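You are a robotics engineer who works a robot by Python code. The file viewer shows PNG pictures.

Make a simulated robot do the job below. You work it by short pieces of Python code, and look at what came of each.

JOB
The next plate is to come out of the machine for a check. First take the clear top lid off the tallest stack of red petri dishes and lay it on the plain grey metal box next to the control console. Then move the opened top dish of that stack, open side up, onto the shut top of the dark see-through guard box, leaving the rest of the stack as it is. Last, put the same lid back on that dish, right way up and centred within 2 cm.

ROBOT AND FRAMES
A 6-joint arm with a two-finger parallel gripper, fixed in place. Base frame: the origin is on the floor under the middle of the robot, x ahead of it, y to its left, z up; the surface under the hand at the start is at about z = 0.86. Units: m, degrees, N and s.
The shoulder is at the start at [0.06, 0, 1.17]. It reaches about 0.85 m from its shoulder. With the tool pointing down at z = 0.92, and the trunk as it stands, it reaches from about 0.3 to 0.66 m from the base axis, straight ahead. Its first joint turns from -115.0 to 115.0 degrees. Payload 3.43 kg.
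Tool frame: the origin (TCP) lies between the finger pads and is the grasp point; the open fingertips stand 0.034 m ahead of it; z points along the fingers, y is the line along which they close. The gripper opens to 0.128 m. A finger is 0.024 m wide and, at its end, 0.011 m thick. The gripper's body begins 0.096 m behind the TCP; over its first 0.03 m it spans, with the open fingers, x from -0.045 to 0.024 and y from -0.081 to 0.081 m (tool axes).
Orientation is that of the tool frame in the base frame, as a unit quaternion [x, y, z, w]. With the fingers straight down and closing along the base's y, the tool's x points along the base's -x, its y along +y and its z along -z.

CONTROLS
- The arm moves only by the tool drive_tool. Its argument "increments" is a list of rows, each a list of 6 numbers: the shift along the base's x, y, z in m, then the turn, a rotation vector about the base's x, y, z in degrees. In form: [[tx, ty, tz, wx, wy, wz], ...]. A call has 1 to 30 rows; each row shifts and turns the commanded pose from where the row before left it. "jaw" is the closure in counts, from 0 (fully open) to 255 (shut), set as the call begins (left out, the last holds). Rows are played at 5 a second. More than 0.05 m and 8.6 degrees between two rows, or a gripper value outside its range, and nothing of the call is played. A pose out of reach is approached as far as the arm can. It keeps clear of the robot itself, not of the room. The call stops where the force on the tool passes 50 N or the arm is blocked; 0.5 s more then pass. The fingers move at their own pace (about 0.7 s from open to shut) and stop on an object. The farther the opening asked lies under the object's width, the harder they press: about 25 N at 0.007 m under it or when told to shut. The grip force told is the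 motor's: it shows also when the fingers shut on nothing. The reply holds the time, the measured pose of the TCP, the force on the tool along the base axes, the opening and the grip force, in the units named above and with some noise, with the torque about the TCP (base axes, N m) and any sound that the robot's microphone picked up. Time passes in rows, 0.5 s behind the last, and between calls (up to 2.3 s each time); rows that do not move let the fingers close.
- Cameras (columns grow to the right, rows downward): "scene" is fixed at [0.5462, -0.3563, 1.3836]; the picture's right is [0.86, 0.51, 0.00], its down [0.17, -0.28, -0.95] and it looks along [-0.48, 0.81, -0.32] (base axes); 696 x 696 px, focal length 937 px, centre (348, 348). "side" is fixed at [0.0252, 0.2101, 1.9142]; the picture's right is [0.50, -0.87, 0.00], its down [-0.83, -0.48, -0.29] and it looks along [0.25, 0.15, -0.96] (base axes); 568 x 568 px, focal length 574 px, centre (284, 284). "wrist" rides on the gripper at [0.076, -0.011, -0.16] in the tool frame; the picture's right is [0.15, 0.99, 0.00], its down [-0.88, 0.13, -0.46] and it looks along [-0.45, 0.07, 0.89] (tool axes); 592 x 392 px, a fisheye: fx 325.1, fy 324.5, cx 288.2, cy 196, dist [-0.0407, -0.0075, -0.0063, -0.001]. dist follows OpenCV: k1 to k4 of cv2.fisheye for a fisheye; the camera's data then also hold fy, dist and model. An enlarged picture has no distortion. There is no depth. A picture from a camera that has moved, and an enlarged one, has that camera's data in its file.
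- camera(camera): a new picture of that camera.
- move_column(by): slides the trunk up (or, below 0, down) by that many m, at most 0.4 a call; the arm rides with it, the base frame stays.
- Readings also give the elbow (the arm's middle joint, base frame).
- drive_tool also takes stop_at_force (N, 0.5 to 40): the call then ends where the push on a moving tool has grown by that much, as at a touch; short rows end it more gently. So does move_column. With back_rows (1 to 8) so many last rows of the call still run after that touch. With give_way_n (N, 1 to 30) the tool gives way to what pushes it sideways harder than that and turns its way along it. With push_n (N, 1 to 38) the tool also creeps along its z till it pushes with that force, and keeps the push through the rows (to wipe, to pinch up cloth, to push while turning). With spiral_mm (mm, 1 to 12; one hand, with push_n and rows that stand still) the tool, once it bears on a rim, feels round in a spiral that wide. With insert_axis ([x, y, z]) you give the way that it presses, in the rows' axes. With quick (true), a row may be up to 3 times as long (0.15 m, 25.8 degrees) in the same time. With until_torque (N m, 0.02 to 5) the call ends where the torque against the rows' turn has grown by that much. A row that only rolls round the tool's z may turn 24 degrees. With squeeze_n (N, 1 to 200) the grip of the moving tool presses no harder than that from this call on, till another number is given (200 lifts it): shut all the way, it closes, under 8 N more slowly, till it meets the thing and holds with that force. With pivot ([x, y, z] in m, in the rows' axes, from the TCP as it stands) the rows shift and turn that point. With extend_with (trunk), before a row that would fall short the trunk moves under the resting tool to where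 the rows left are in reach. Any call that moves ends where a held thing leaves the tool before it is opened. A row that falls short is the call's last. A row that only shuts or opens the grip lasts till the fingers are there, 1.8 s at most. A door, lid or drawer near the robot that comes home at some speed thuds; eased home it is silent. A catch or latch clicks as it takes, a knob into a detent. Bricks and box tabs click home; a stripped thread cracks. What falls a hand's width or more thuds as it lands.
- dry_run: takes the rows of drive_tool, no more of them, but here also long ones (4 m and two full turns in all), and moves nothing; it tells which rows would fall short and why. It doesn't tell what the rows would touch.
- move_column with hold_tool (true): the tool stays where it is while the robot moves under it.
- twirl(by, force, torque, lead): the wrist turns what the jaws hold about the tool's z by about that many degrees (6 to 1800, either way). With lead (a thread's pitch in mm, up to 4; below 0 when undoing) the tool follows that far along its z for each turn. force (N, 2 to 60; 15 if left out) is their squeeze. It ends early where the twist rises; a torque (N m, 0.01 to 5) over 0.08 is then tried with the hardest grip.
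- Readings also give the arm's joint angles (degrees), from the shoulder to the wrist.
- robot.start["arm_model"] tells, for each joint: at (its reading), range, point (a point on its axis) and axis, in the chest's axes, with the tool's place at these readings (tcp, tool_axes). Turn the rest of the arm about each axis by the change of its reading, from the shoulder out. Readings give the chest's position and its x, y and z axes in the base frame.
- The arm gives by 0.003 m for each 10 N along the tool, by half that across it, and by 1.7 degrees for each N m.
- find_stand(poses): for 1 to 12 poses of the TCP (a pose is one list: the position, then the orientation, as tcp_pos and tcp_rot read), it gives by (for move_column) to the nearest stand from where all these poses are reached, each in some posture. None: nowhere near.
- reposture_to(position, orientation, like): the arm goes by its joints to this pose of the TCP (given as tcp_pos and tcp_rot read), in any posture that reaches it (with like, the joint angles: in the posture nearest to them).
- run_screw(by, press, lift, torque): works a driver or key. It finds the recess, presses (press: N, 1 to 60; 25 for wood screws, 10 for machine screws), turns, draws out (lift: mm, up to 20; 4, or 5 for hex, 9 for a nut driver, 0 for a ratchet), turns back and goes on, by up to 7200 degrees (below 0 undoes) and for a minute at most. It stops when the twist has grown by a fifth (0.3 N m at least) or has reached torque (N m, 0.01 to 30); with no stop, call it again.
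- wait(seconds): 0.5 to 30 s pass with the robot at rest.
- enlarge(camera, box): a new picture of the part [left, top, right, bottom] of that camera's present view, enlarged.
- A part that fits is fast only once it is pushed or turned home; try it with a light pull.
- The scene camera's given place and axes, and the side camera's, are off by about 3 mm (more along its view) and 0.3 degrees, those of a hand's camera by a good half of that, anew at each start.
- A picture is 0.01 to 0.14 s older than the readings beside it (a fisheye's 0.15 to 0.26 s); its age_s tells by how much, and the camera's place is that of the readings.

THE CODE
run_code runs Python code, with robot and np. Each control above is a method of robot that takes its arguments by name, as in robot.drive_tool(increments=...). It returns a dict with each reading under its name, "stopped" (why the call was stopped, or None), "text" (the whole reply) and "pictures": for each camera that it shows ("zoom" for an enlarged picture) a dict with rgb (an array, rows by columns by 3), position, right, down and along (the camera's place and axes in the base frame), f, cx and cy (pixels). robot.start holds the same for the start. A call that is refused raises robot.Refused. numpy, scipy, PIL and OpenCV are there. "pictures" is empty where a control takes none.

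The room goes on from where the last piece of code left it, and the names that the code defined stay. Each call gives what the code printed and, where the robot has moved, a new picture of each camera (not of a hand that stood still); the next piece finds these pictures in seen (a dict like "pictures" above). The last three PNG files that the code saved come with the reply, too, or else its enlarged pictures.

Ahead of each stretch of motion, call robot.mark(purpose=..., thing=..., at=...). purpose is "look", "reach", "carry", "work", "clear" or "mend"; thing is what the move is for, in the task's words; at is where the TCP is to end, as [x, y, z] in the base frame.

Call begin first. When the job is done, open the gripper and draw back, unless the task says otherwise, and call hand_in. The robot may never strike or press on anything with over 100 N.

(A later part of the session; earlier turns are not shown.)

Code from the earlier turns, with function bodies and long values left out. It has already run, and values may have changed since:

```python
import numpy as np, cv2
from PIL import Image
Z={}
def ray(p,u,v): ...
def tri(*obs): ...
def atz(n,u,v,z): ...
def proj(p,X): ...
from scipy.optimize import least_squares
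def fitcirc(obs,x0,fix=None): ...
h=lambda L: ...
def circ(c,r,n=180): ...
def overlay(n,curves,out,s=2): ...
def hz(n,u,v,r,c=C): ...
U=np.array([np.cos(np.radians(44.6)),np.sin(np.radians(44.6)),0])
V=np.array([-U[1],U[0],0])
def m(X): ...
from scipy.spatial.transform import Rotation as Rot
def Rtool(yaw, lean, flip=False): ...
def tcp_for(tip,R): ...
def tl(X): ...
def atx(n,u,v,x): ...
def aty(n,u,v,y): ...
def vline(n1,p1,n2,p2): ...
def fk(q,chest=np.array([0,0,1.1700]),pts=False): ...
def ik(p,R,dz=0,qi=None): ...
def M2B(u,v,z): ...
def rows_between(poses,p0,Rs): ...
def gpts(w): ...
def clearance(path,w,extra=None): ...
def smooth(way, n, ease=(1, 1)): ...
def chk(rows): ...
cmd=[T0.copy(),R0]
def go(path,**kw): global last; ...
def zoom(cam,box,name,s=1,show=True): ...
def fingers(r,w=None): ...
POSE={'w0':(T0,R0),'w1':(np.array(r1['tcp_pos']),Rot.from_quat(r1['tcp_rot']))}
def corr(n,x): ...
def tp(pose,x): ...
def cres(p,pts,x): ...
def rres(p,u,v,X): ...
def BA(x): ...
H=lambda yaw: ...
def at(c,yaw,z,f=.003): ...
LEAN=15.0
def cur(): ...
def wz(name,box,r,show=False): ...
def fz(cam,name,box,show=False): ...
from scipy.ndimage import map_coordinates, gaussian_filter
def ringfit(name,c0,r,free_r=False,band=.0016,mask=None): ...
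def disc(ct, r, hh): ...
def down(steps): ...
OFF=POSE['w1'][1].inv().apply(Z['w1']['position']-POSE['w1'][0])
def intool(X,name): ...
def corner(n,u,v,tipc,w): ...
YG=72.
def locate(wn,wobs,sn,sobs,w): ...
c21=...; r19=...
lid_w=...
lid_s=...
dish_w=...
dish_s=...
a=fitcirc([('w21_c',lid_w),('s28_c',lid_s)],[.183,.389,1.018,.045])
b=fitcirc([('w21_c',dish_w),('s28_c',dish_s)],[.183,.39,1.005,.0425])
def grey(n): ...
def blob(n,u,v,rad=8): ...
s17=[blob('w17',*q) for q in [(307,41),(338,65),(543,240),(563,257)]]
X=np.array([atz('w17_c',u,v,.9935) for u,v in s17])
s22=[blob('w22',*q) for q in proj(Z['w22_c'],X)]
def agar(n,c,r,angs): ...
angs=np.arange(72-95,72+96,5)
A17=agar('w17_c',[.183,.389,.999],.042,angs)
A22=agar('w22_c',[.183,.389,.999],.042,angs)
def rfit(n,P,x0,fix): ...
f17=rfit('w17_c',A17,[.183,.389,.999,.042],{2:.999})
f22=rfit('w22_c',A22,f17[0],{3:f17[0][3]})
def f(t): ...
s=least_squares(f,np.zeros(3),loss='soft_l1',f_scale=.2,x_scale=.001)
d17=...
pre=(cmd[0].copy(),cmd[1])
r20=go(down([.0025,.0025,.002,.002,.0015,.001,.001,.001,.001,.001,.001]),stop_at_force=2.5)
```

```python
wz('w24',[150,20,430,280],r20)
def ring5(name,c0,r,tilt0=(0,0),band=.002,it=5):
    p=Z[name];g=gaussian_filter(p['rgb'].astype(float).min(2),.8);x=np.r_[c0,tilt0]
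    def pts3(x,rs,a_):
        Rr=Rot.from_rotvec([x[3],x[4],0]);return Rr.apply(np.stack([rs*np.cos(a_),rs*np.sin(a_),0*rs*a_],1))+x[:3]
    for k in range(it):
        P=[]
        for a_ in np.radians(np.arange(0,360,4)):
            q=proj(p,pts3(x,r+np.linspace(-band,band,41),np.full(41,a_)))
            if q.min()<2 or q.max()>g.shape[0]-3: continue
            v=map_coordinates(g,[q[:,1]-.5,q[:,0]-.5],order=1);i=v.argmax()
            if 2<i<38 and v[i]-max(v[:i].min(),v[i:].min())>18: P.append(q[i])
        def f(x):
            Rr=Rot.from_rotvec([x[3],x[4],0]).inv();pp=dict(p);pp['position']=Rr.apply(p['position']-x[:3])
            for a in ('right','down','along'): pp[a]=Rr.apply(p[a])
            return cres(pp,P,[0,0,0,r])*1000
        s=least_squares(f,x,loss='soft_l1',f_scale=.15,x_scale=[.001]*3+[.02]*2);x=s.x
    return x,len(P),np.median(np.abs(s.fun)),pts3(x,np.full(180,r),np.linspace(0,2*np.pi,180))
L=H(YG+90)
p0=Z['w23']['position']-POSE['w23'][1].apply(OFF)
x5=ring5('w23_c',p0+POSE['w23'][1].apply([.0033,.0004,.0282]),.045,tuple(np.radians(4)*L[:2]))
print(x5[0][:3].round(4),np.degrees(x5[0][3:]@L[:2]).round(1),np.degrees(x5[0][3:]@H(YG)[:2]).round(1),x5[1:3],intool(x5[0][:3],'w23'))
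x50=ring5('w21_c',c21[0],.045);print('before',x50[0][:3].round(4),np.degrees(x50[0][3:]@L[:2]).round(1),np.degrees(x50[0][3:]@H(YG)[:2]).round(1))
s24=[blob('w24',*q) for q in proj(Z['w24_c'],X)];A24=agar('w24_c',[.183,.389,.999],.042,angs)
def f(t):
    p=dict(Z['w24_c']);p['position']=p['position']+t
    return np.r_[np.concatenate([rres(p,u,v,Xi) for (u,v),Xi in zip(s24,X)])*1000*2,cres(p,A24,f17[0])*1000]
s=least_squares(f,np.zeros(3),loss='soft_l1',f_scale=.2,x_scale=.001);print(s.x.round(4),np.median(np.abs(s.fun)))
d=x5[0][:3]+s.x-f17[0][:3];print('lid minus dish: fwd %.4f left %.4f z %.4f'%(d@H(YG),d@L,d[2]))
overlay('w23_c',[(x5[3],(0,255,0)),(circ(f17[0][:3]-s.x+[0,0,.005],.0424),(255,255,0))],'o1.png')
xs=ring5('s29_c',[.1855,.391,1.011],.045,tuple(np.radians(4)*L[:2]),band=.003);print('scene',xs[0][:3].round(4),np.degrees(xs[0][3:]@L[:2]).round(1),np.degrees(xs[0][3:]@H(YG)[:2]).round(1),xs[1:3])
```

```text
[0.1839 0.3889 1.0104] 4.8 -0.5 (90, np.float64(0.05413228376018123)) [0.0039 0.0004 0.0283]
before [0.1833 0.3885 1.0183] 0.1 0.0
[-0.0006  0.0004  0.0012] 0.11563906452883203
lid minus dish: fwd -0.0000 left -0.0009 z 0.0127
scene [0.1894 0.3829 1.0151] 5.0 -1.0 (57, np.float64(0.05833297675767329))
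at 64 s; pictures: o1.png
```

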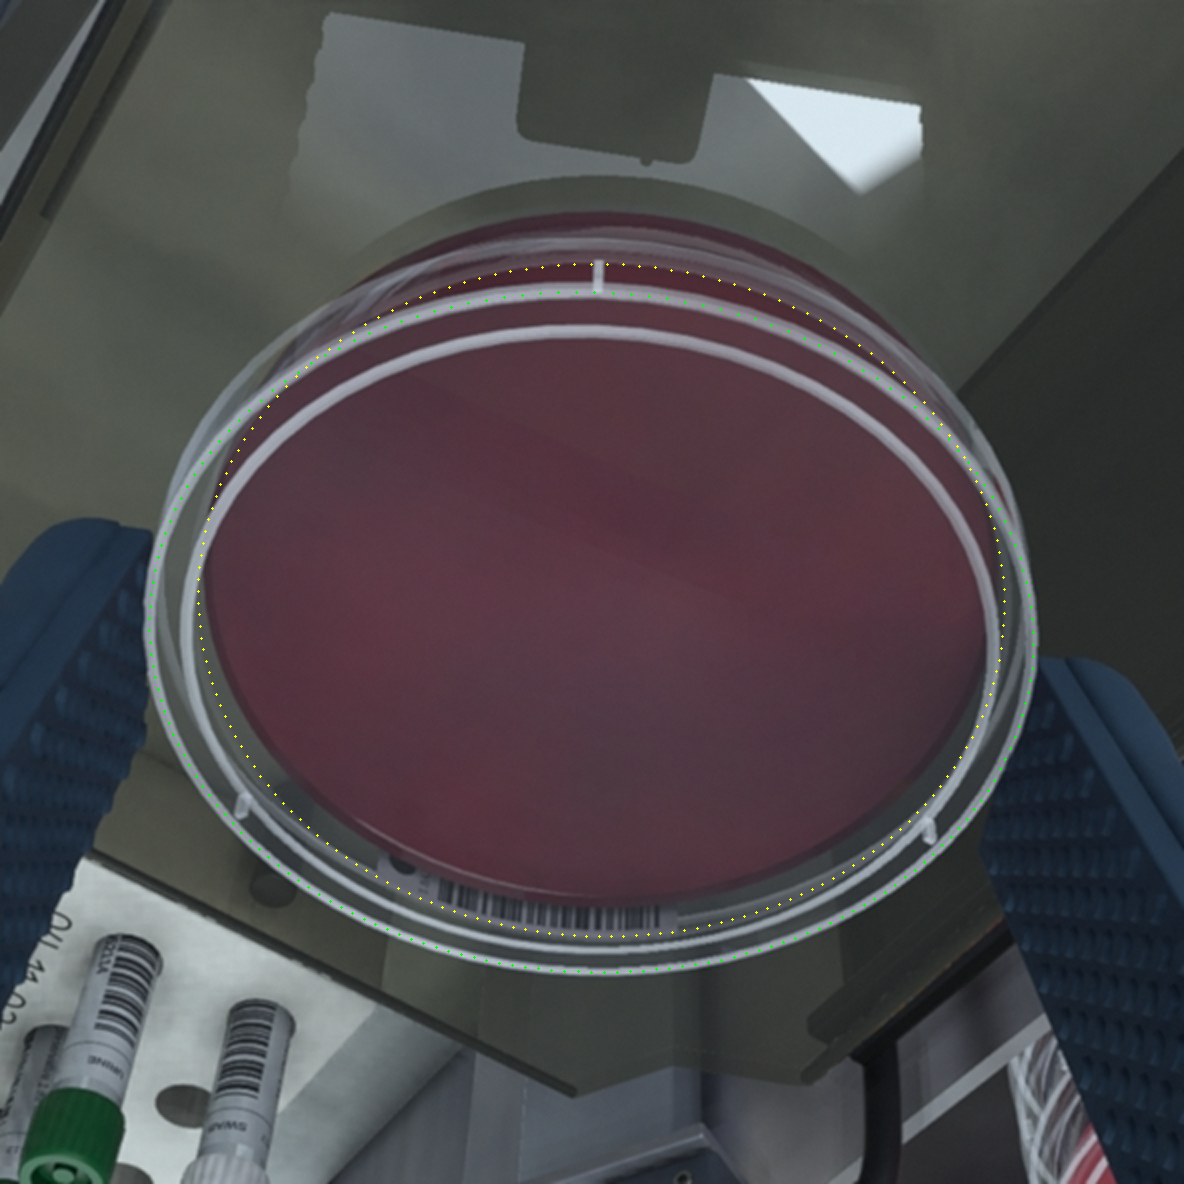

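```python
wz('w25',[240,70,340,140],r20);wz('w26',[240,160,340,230],r20)
for n in ('w25','w26'):
    im=Z[n]['rgb'].astype(float);im=np.clip((im-40)*1.7,0,255).astype(np.uint8);Image.fromarray(im).resize((1184,1184),Image.BICUBIC).save(n+'.png')
fz('scene','s30',[360,425,420,475]);im=Z['s30']['rgb'].astype(float);Image.fromarray(np.clip((im-30)*1.5,0,255).astype(np.uint8)).save('s30.png')
```

```text
at 64 s; pictures: w25.png, w26.png, s30.png
```

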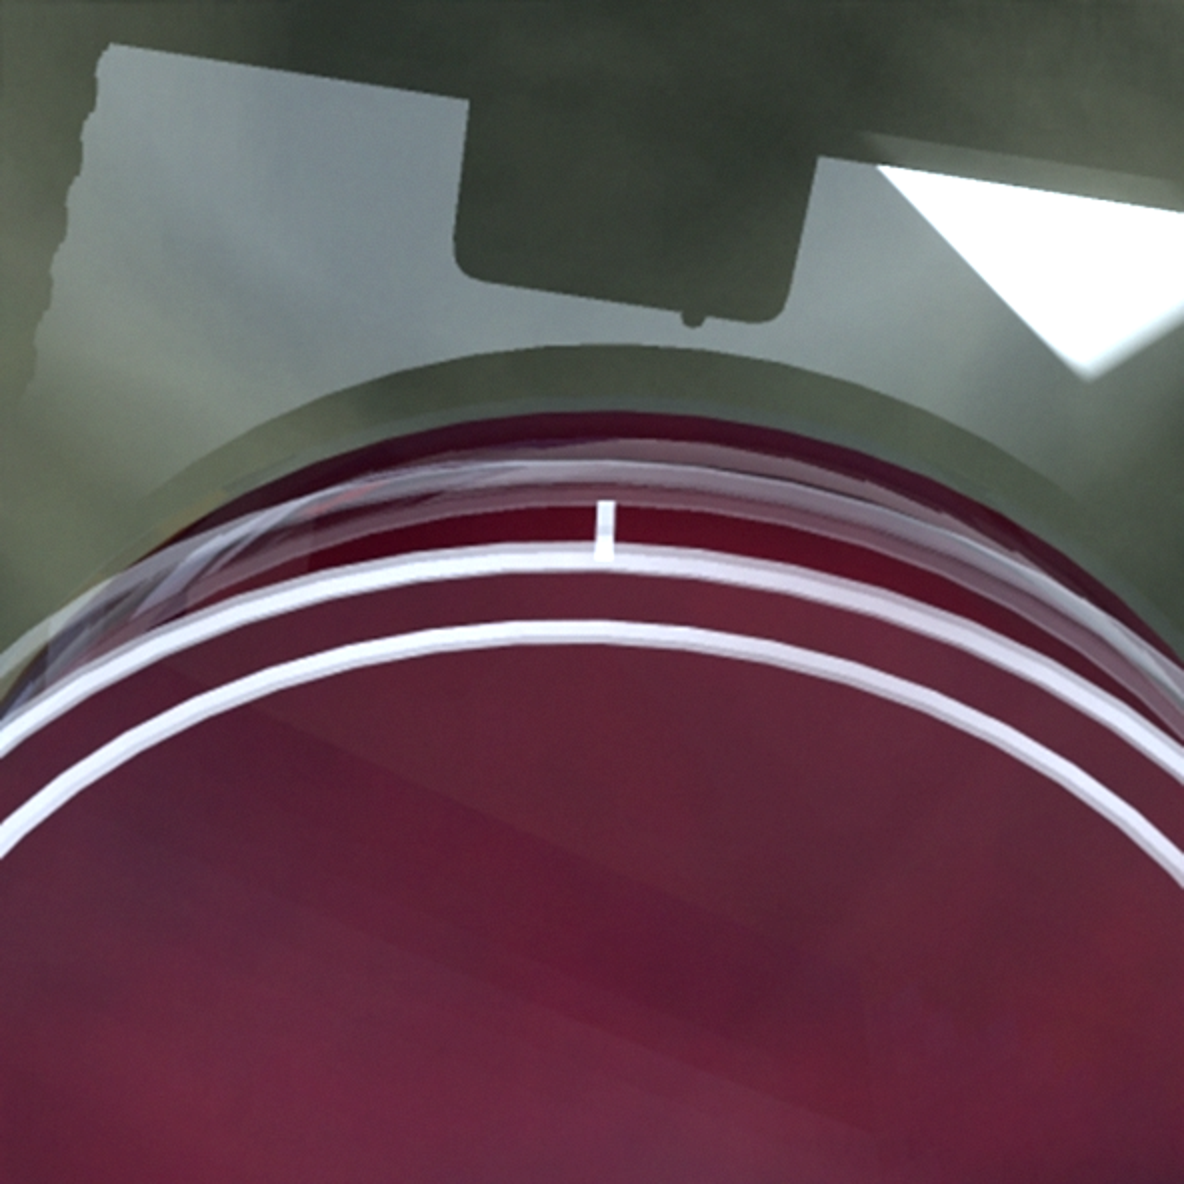

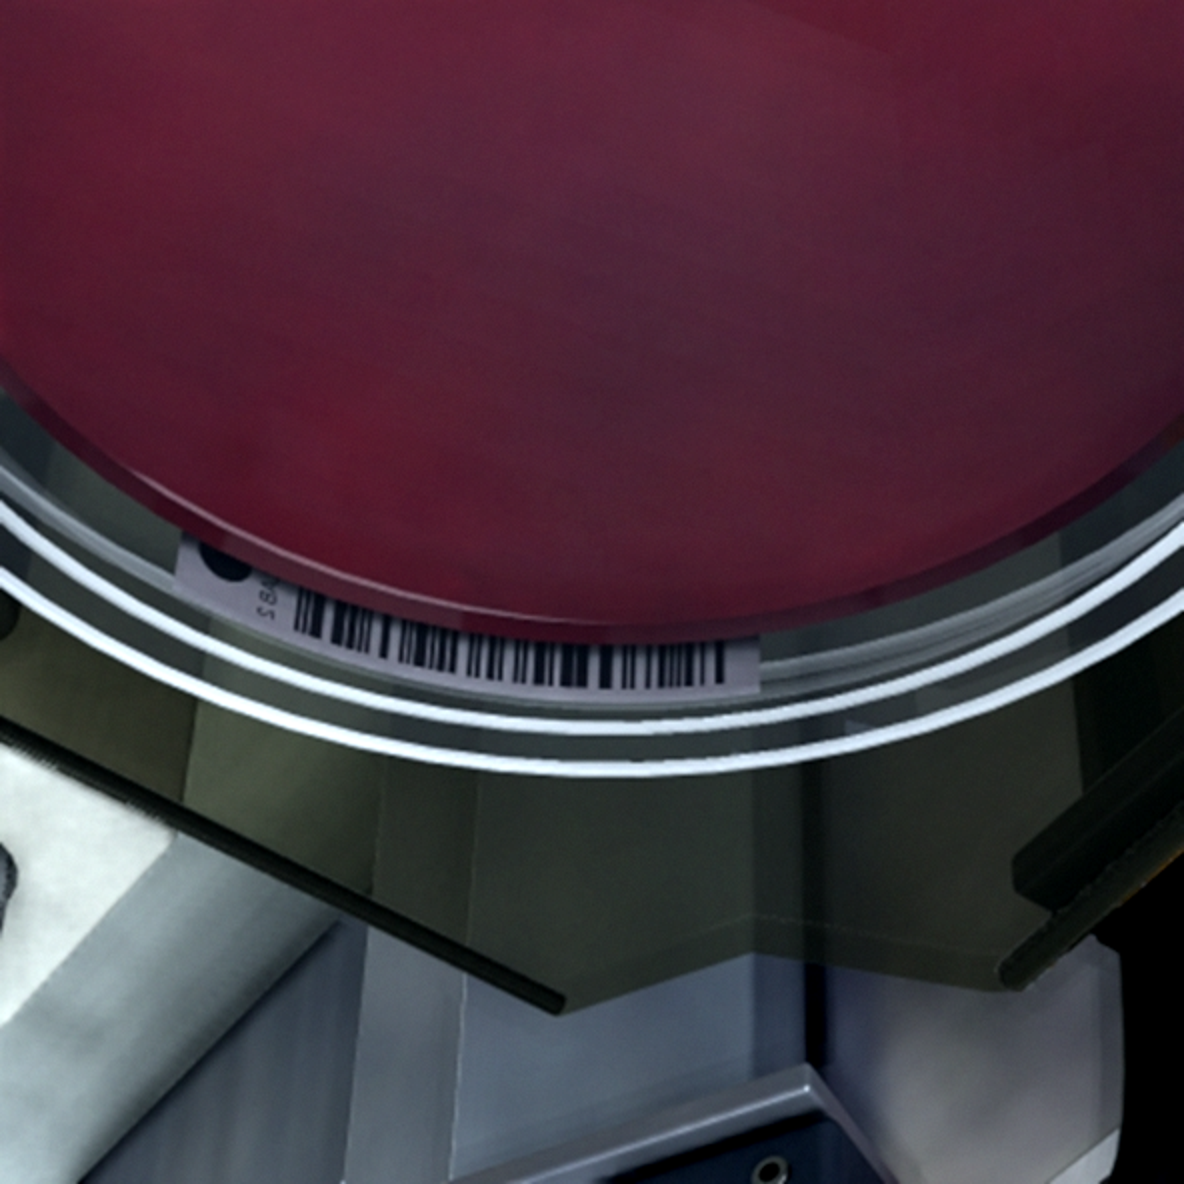

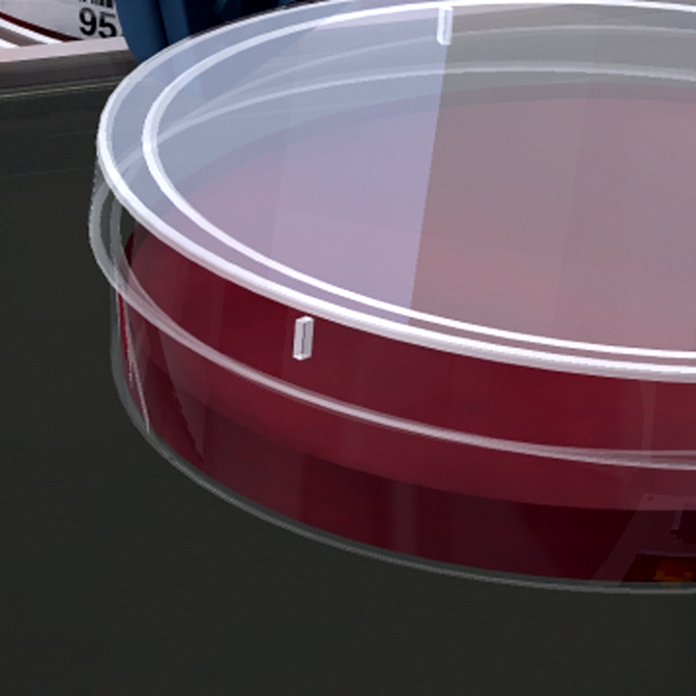

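```python
pre=(cmd[0].copy(),cmd[1])
lat=-.0022*H(YG)+.0009*L
zs=np.cumsum([0,0,.0004,.001,.001,.001,.001,.001,.0008,.0008]);fr=[.5,.95,1,1,1,1,1,1,1,1]
path=[(pre[0]+lat*f_-[0,0,z],pre[1]) for f_,z in zip(fr,zs)]
robot.mark(purpose='mend',thing='clear lid onto the dish on the guard box',at=[float(x) for x in path[-1][0]+[0,0,.001]])
r21=go(path,stop_at_force=4.5)
if r21['stopped']: cmd[0]=np.r_[(pre[0]+lat)[:2],r21['tcp_pos'][2]];cmd[1]=pre[1]
wz('w27',[200,70,380,235],r21,show=True);fz('scene','s31',[355,390,470,485])
overlay('s31_c',[],'o2.png')
p0=Z['w27']['position']-POSE['w27'][1].apply(OFF)
x5=ring5('w27_c',p0+POSE['w27'][1].apply([.0036,.0004,.0282]),.045,tuple(np.radians(2)*L[:2]),band=.0022)
print(x5[0][:3].round(4),np.degrees(x5[0][3:]@L[:2]).round(1),np.degrees(x5[0][3:]@H(YG)[:2]).round(1),x5[1:3],intool(x5[0][:3],'w27'))
```

```text
(10, np.float64(0.0012), np.float64(0.0))
time: 66.9
tcp_pos: [0.1811, 0.3838, 1.0341]
tcp_rot: [-0.582, 0.802, 0.079, 0.105]
ft_force: [0.1, -0.8, -0.1]
torque: [0.0, -0.02, -0.01]
gripper_width: 0.0911
finger_force: 8.8
joint angles: [-72.6, 10.5, 0.0, 121.8, 0.0, 32.6, 0.7]
elbow: [0.0866, 0.0831, 1.4577]
joints allow a turn about the tool's z of: [170.0, -170.0]
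trunk travel left (down, up): [-0.85, 0.14]
chest position: [-0.0004, -0.0011, 1.17]
chest axes: [[1.0, 0.0, 0.0], [0.0, 1.0, 0.0001], [0.0, -0.0001, 1.0]]
stopped in row 10: the force on the tool changed by as much as was asked; the commanded pose now lies on the row's line, as far along as the tool got
err [ 0.0002 -0.0007  0.0027] [ 0.18  0.21 -0.03] tip [0.1837 0.3923 1.0013]
[0.1822 0.3877 1.0063] 0.0 0.1 (90, np.float64(0.022545662199868702)) [0.004  0.0001 0.0282]
at 67 s; pictures: scene, wrist, side, w27.png, o2.png
```

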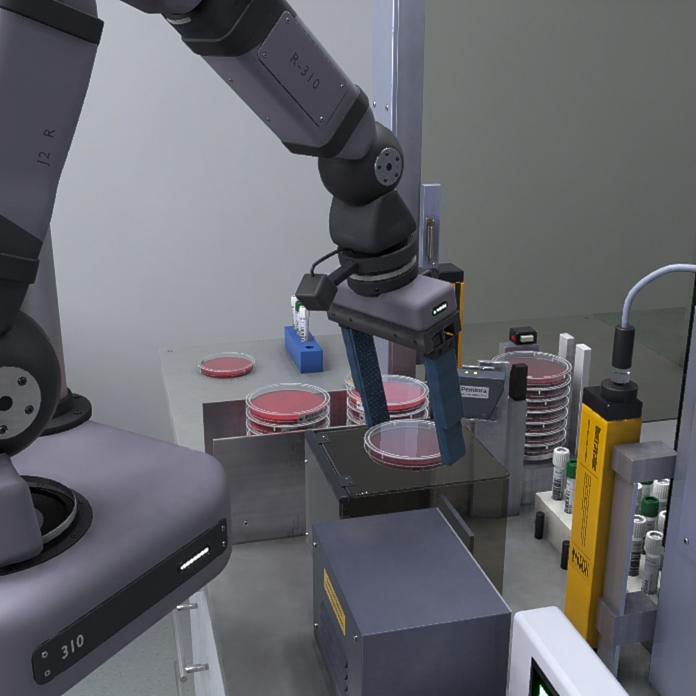

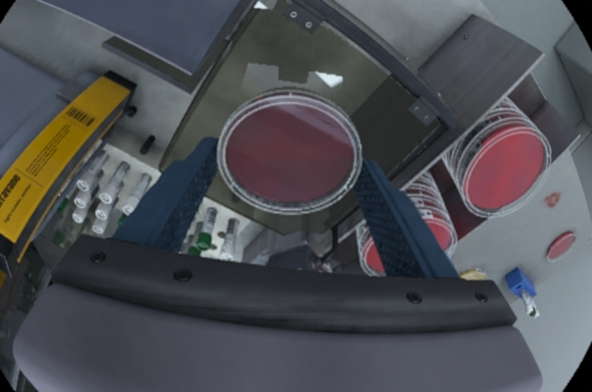

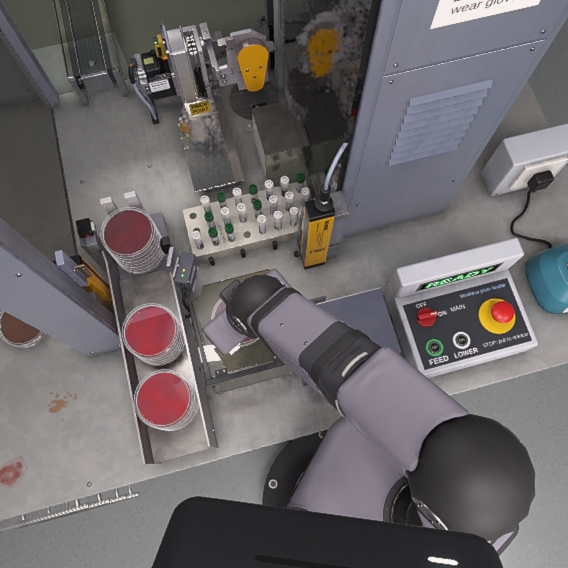

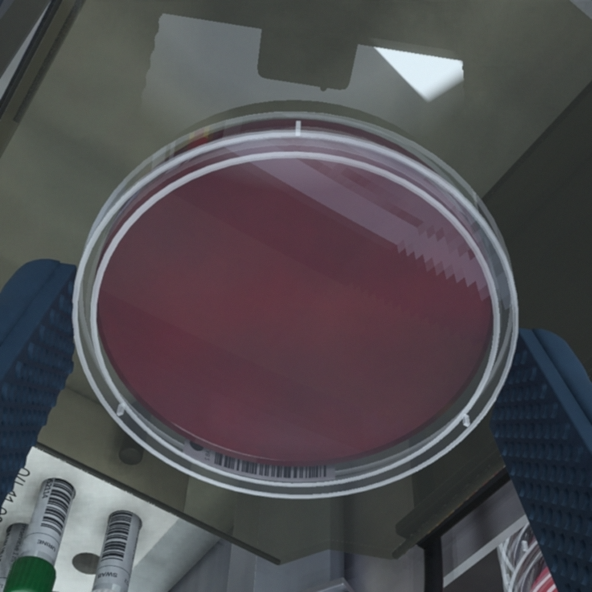

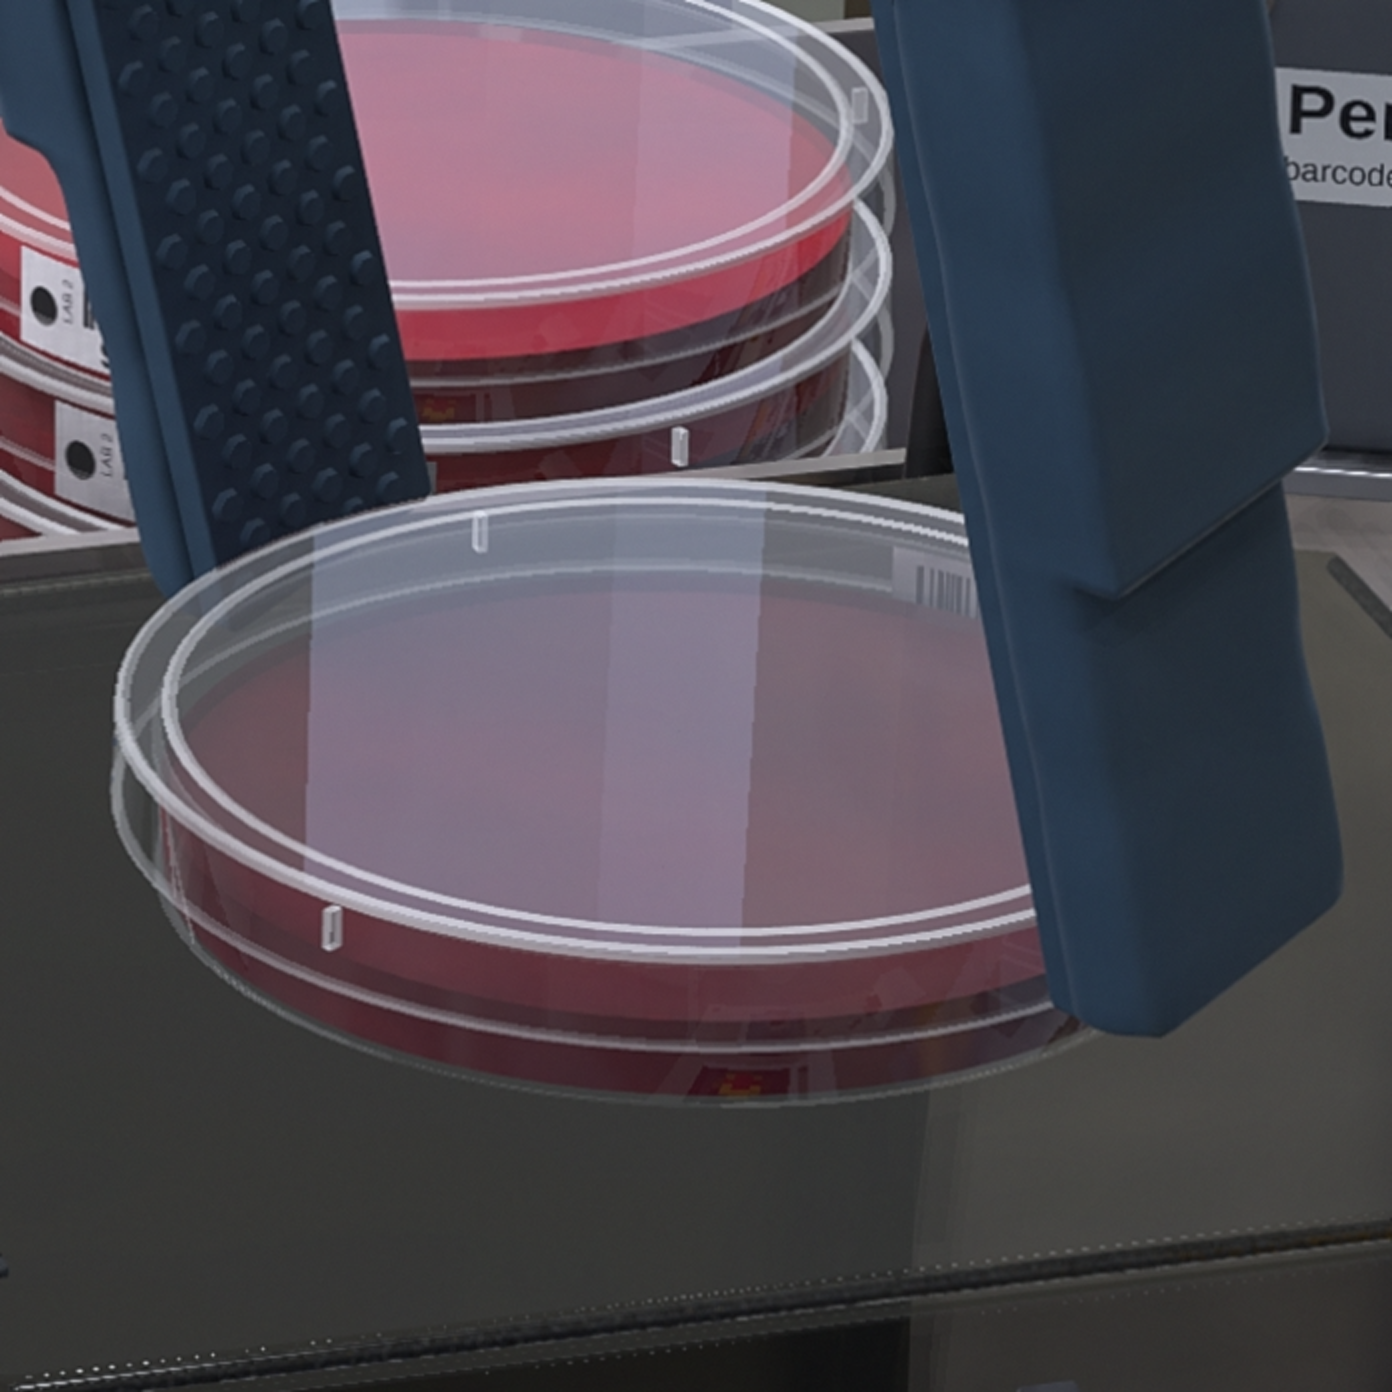

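```python
t0=cur()[0]
pa=[(cmd[0]+[0,0,z],cmd[1]) for z in (0,0,.001)]
tb=t0+[0,0,.001]
pb=smooth([(tb,YG,LEAN),(tb+[0,0,.035],YG,LEAN),(tb+[0,0,.095]-.035*V-.01*U,66,12),(tb+[0,0,.145]-.11*V-.025*U,56,8)],13,ease=(1,1))
print(clearance(pb,.114))
d=robot.dry_run(increments=rows_between(pa+pb,*cmd))['text'];print(d)
if 'every row' in d:
    robot.mark(purpose='clear',thing='lidded dish on the guard box',at=[float(x) for x in pb[-1][0]])
    r22=go(pa+pb,jaw=28)
    fz('scene','s32',[350,395,466,495],show=True);fz('side','d32',[192,271,288,367],show=True);fz('scene','s33',[470,310,620,470],show=True)
```

```text
{}
every row is in reach
(16, np.float64(0.0205), np.float64(2.47))
time: 70.8
tcp_pos: [0.2403, 0.292, 1.1812]
tcp_rot: [-0.47, 0.88, 0.037, 0.062]
ft_force: [-1.2, -0.4, -0.3]
torque: [0.01, 0.0, -0.05]
gripper_width: 0.1139
finger_force: 0.1
joint angles: [-58.2, -6.1, 0.0, 110.1, 0.1, 67.7, 1.9]
elbow: [0.0606, 0.0019, 1.4658]
joints allow a turn about the tool's z of: [170.0, -170.0]
trunk travel left (down, up): [-0.85, 0.14]
chest position: [-0.0005, -0.0011, 1.17]
chest axes: [[1.0, 0.0, 0.0001], [0.0, 1.0, 0.0001], [-0.0001, -0.0001, 1.0]]
err [-0.0001 -0.0011  0.0003] [0.44 0.17 0.24] tip [0.2428 0.2962 1.1476]
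at 71 s; pictures: scene, wrist, side, s32.png, d32.png, s33.png
```

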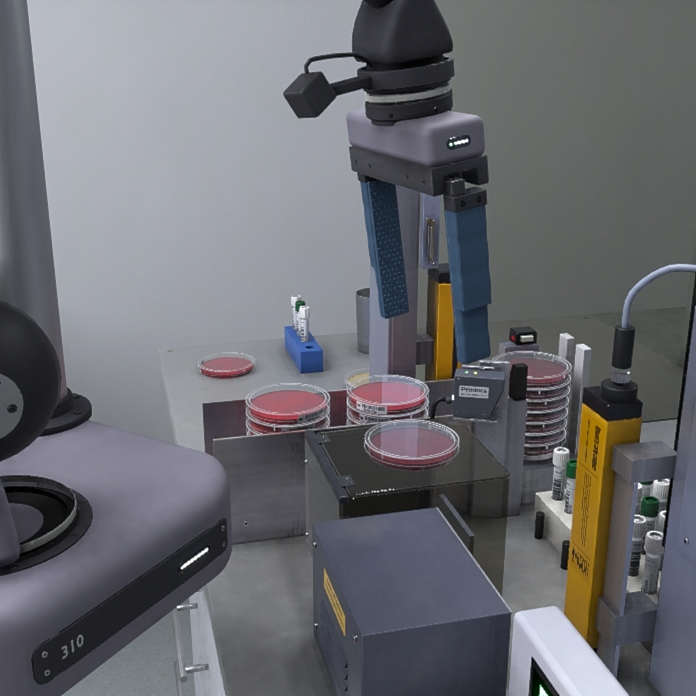

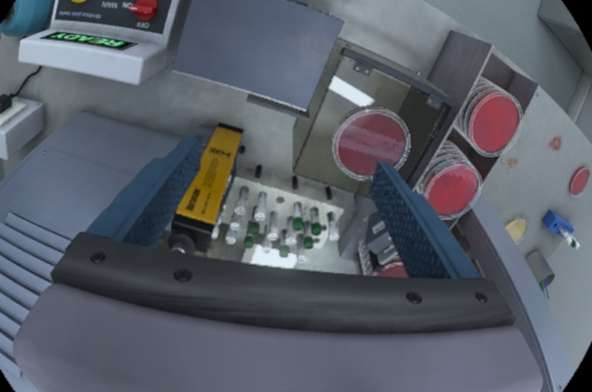

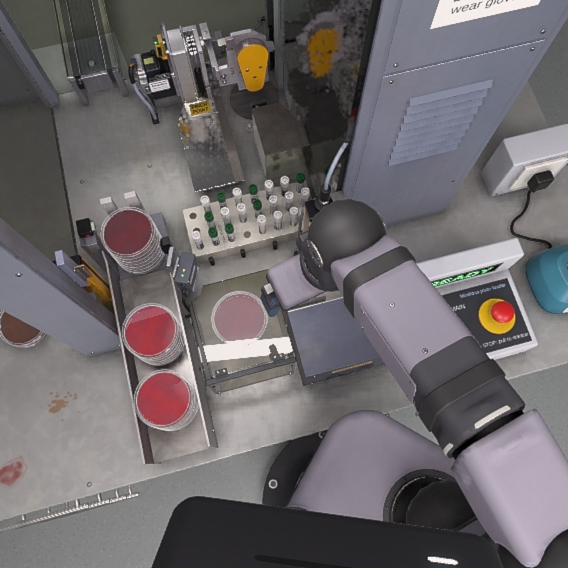

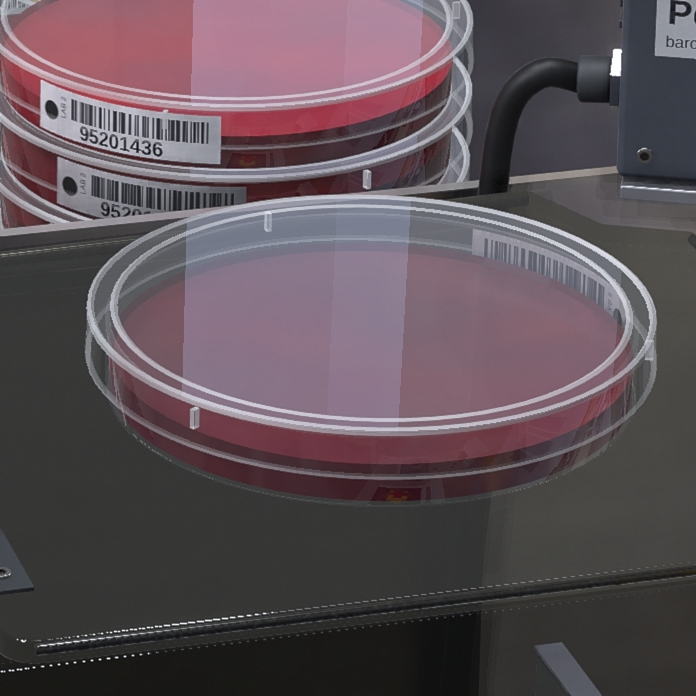

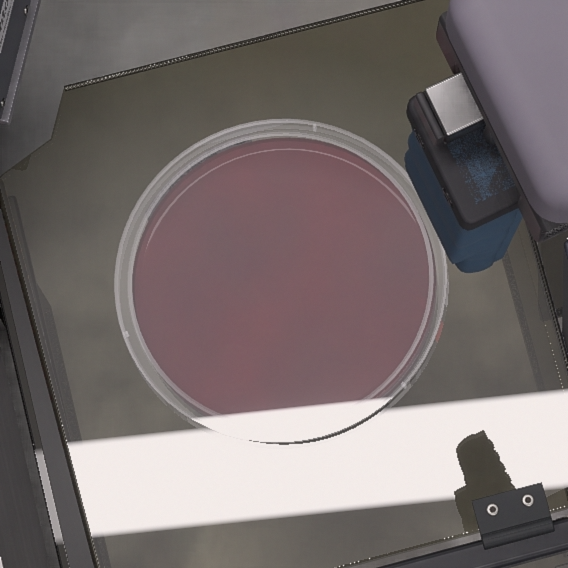

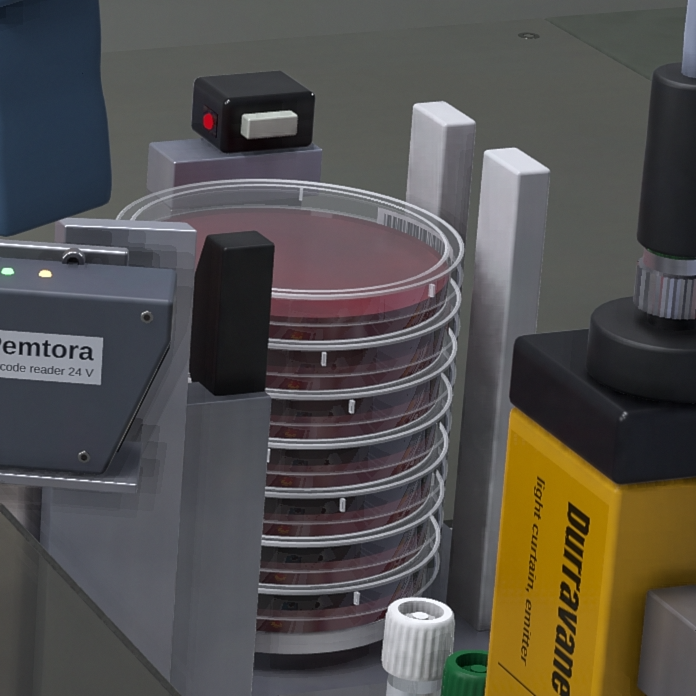

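Request:
hand_in()

```text
Handed in.
```

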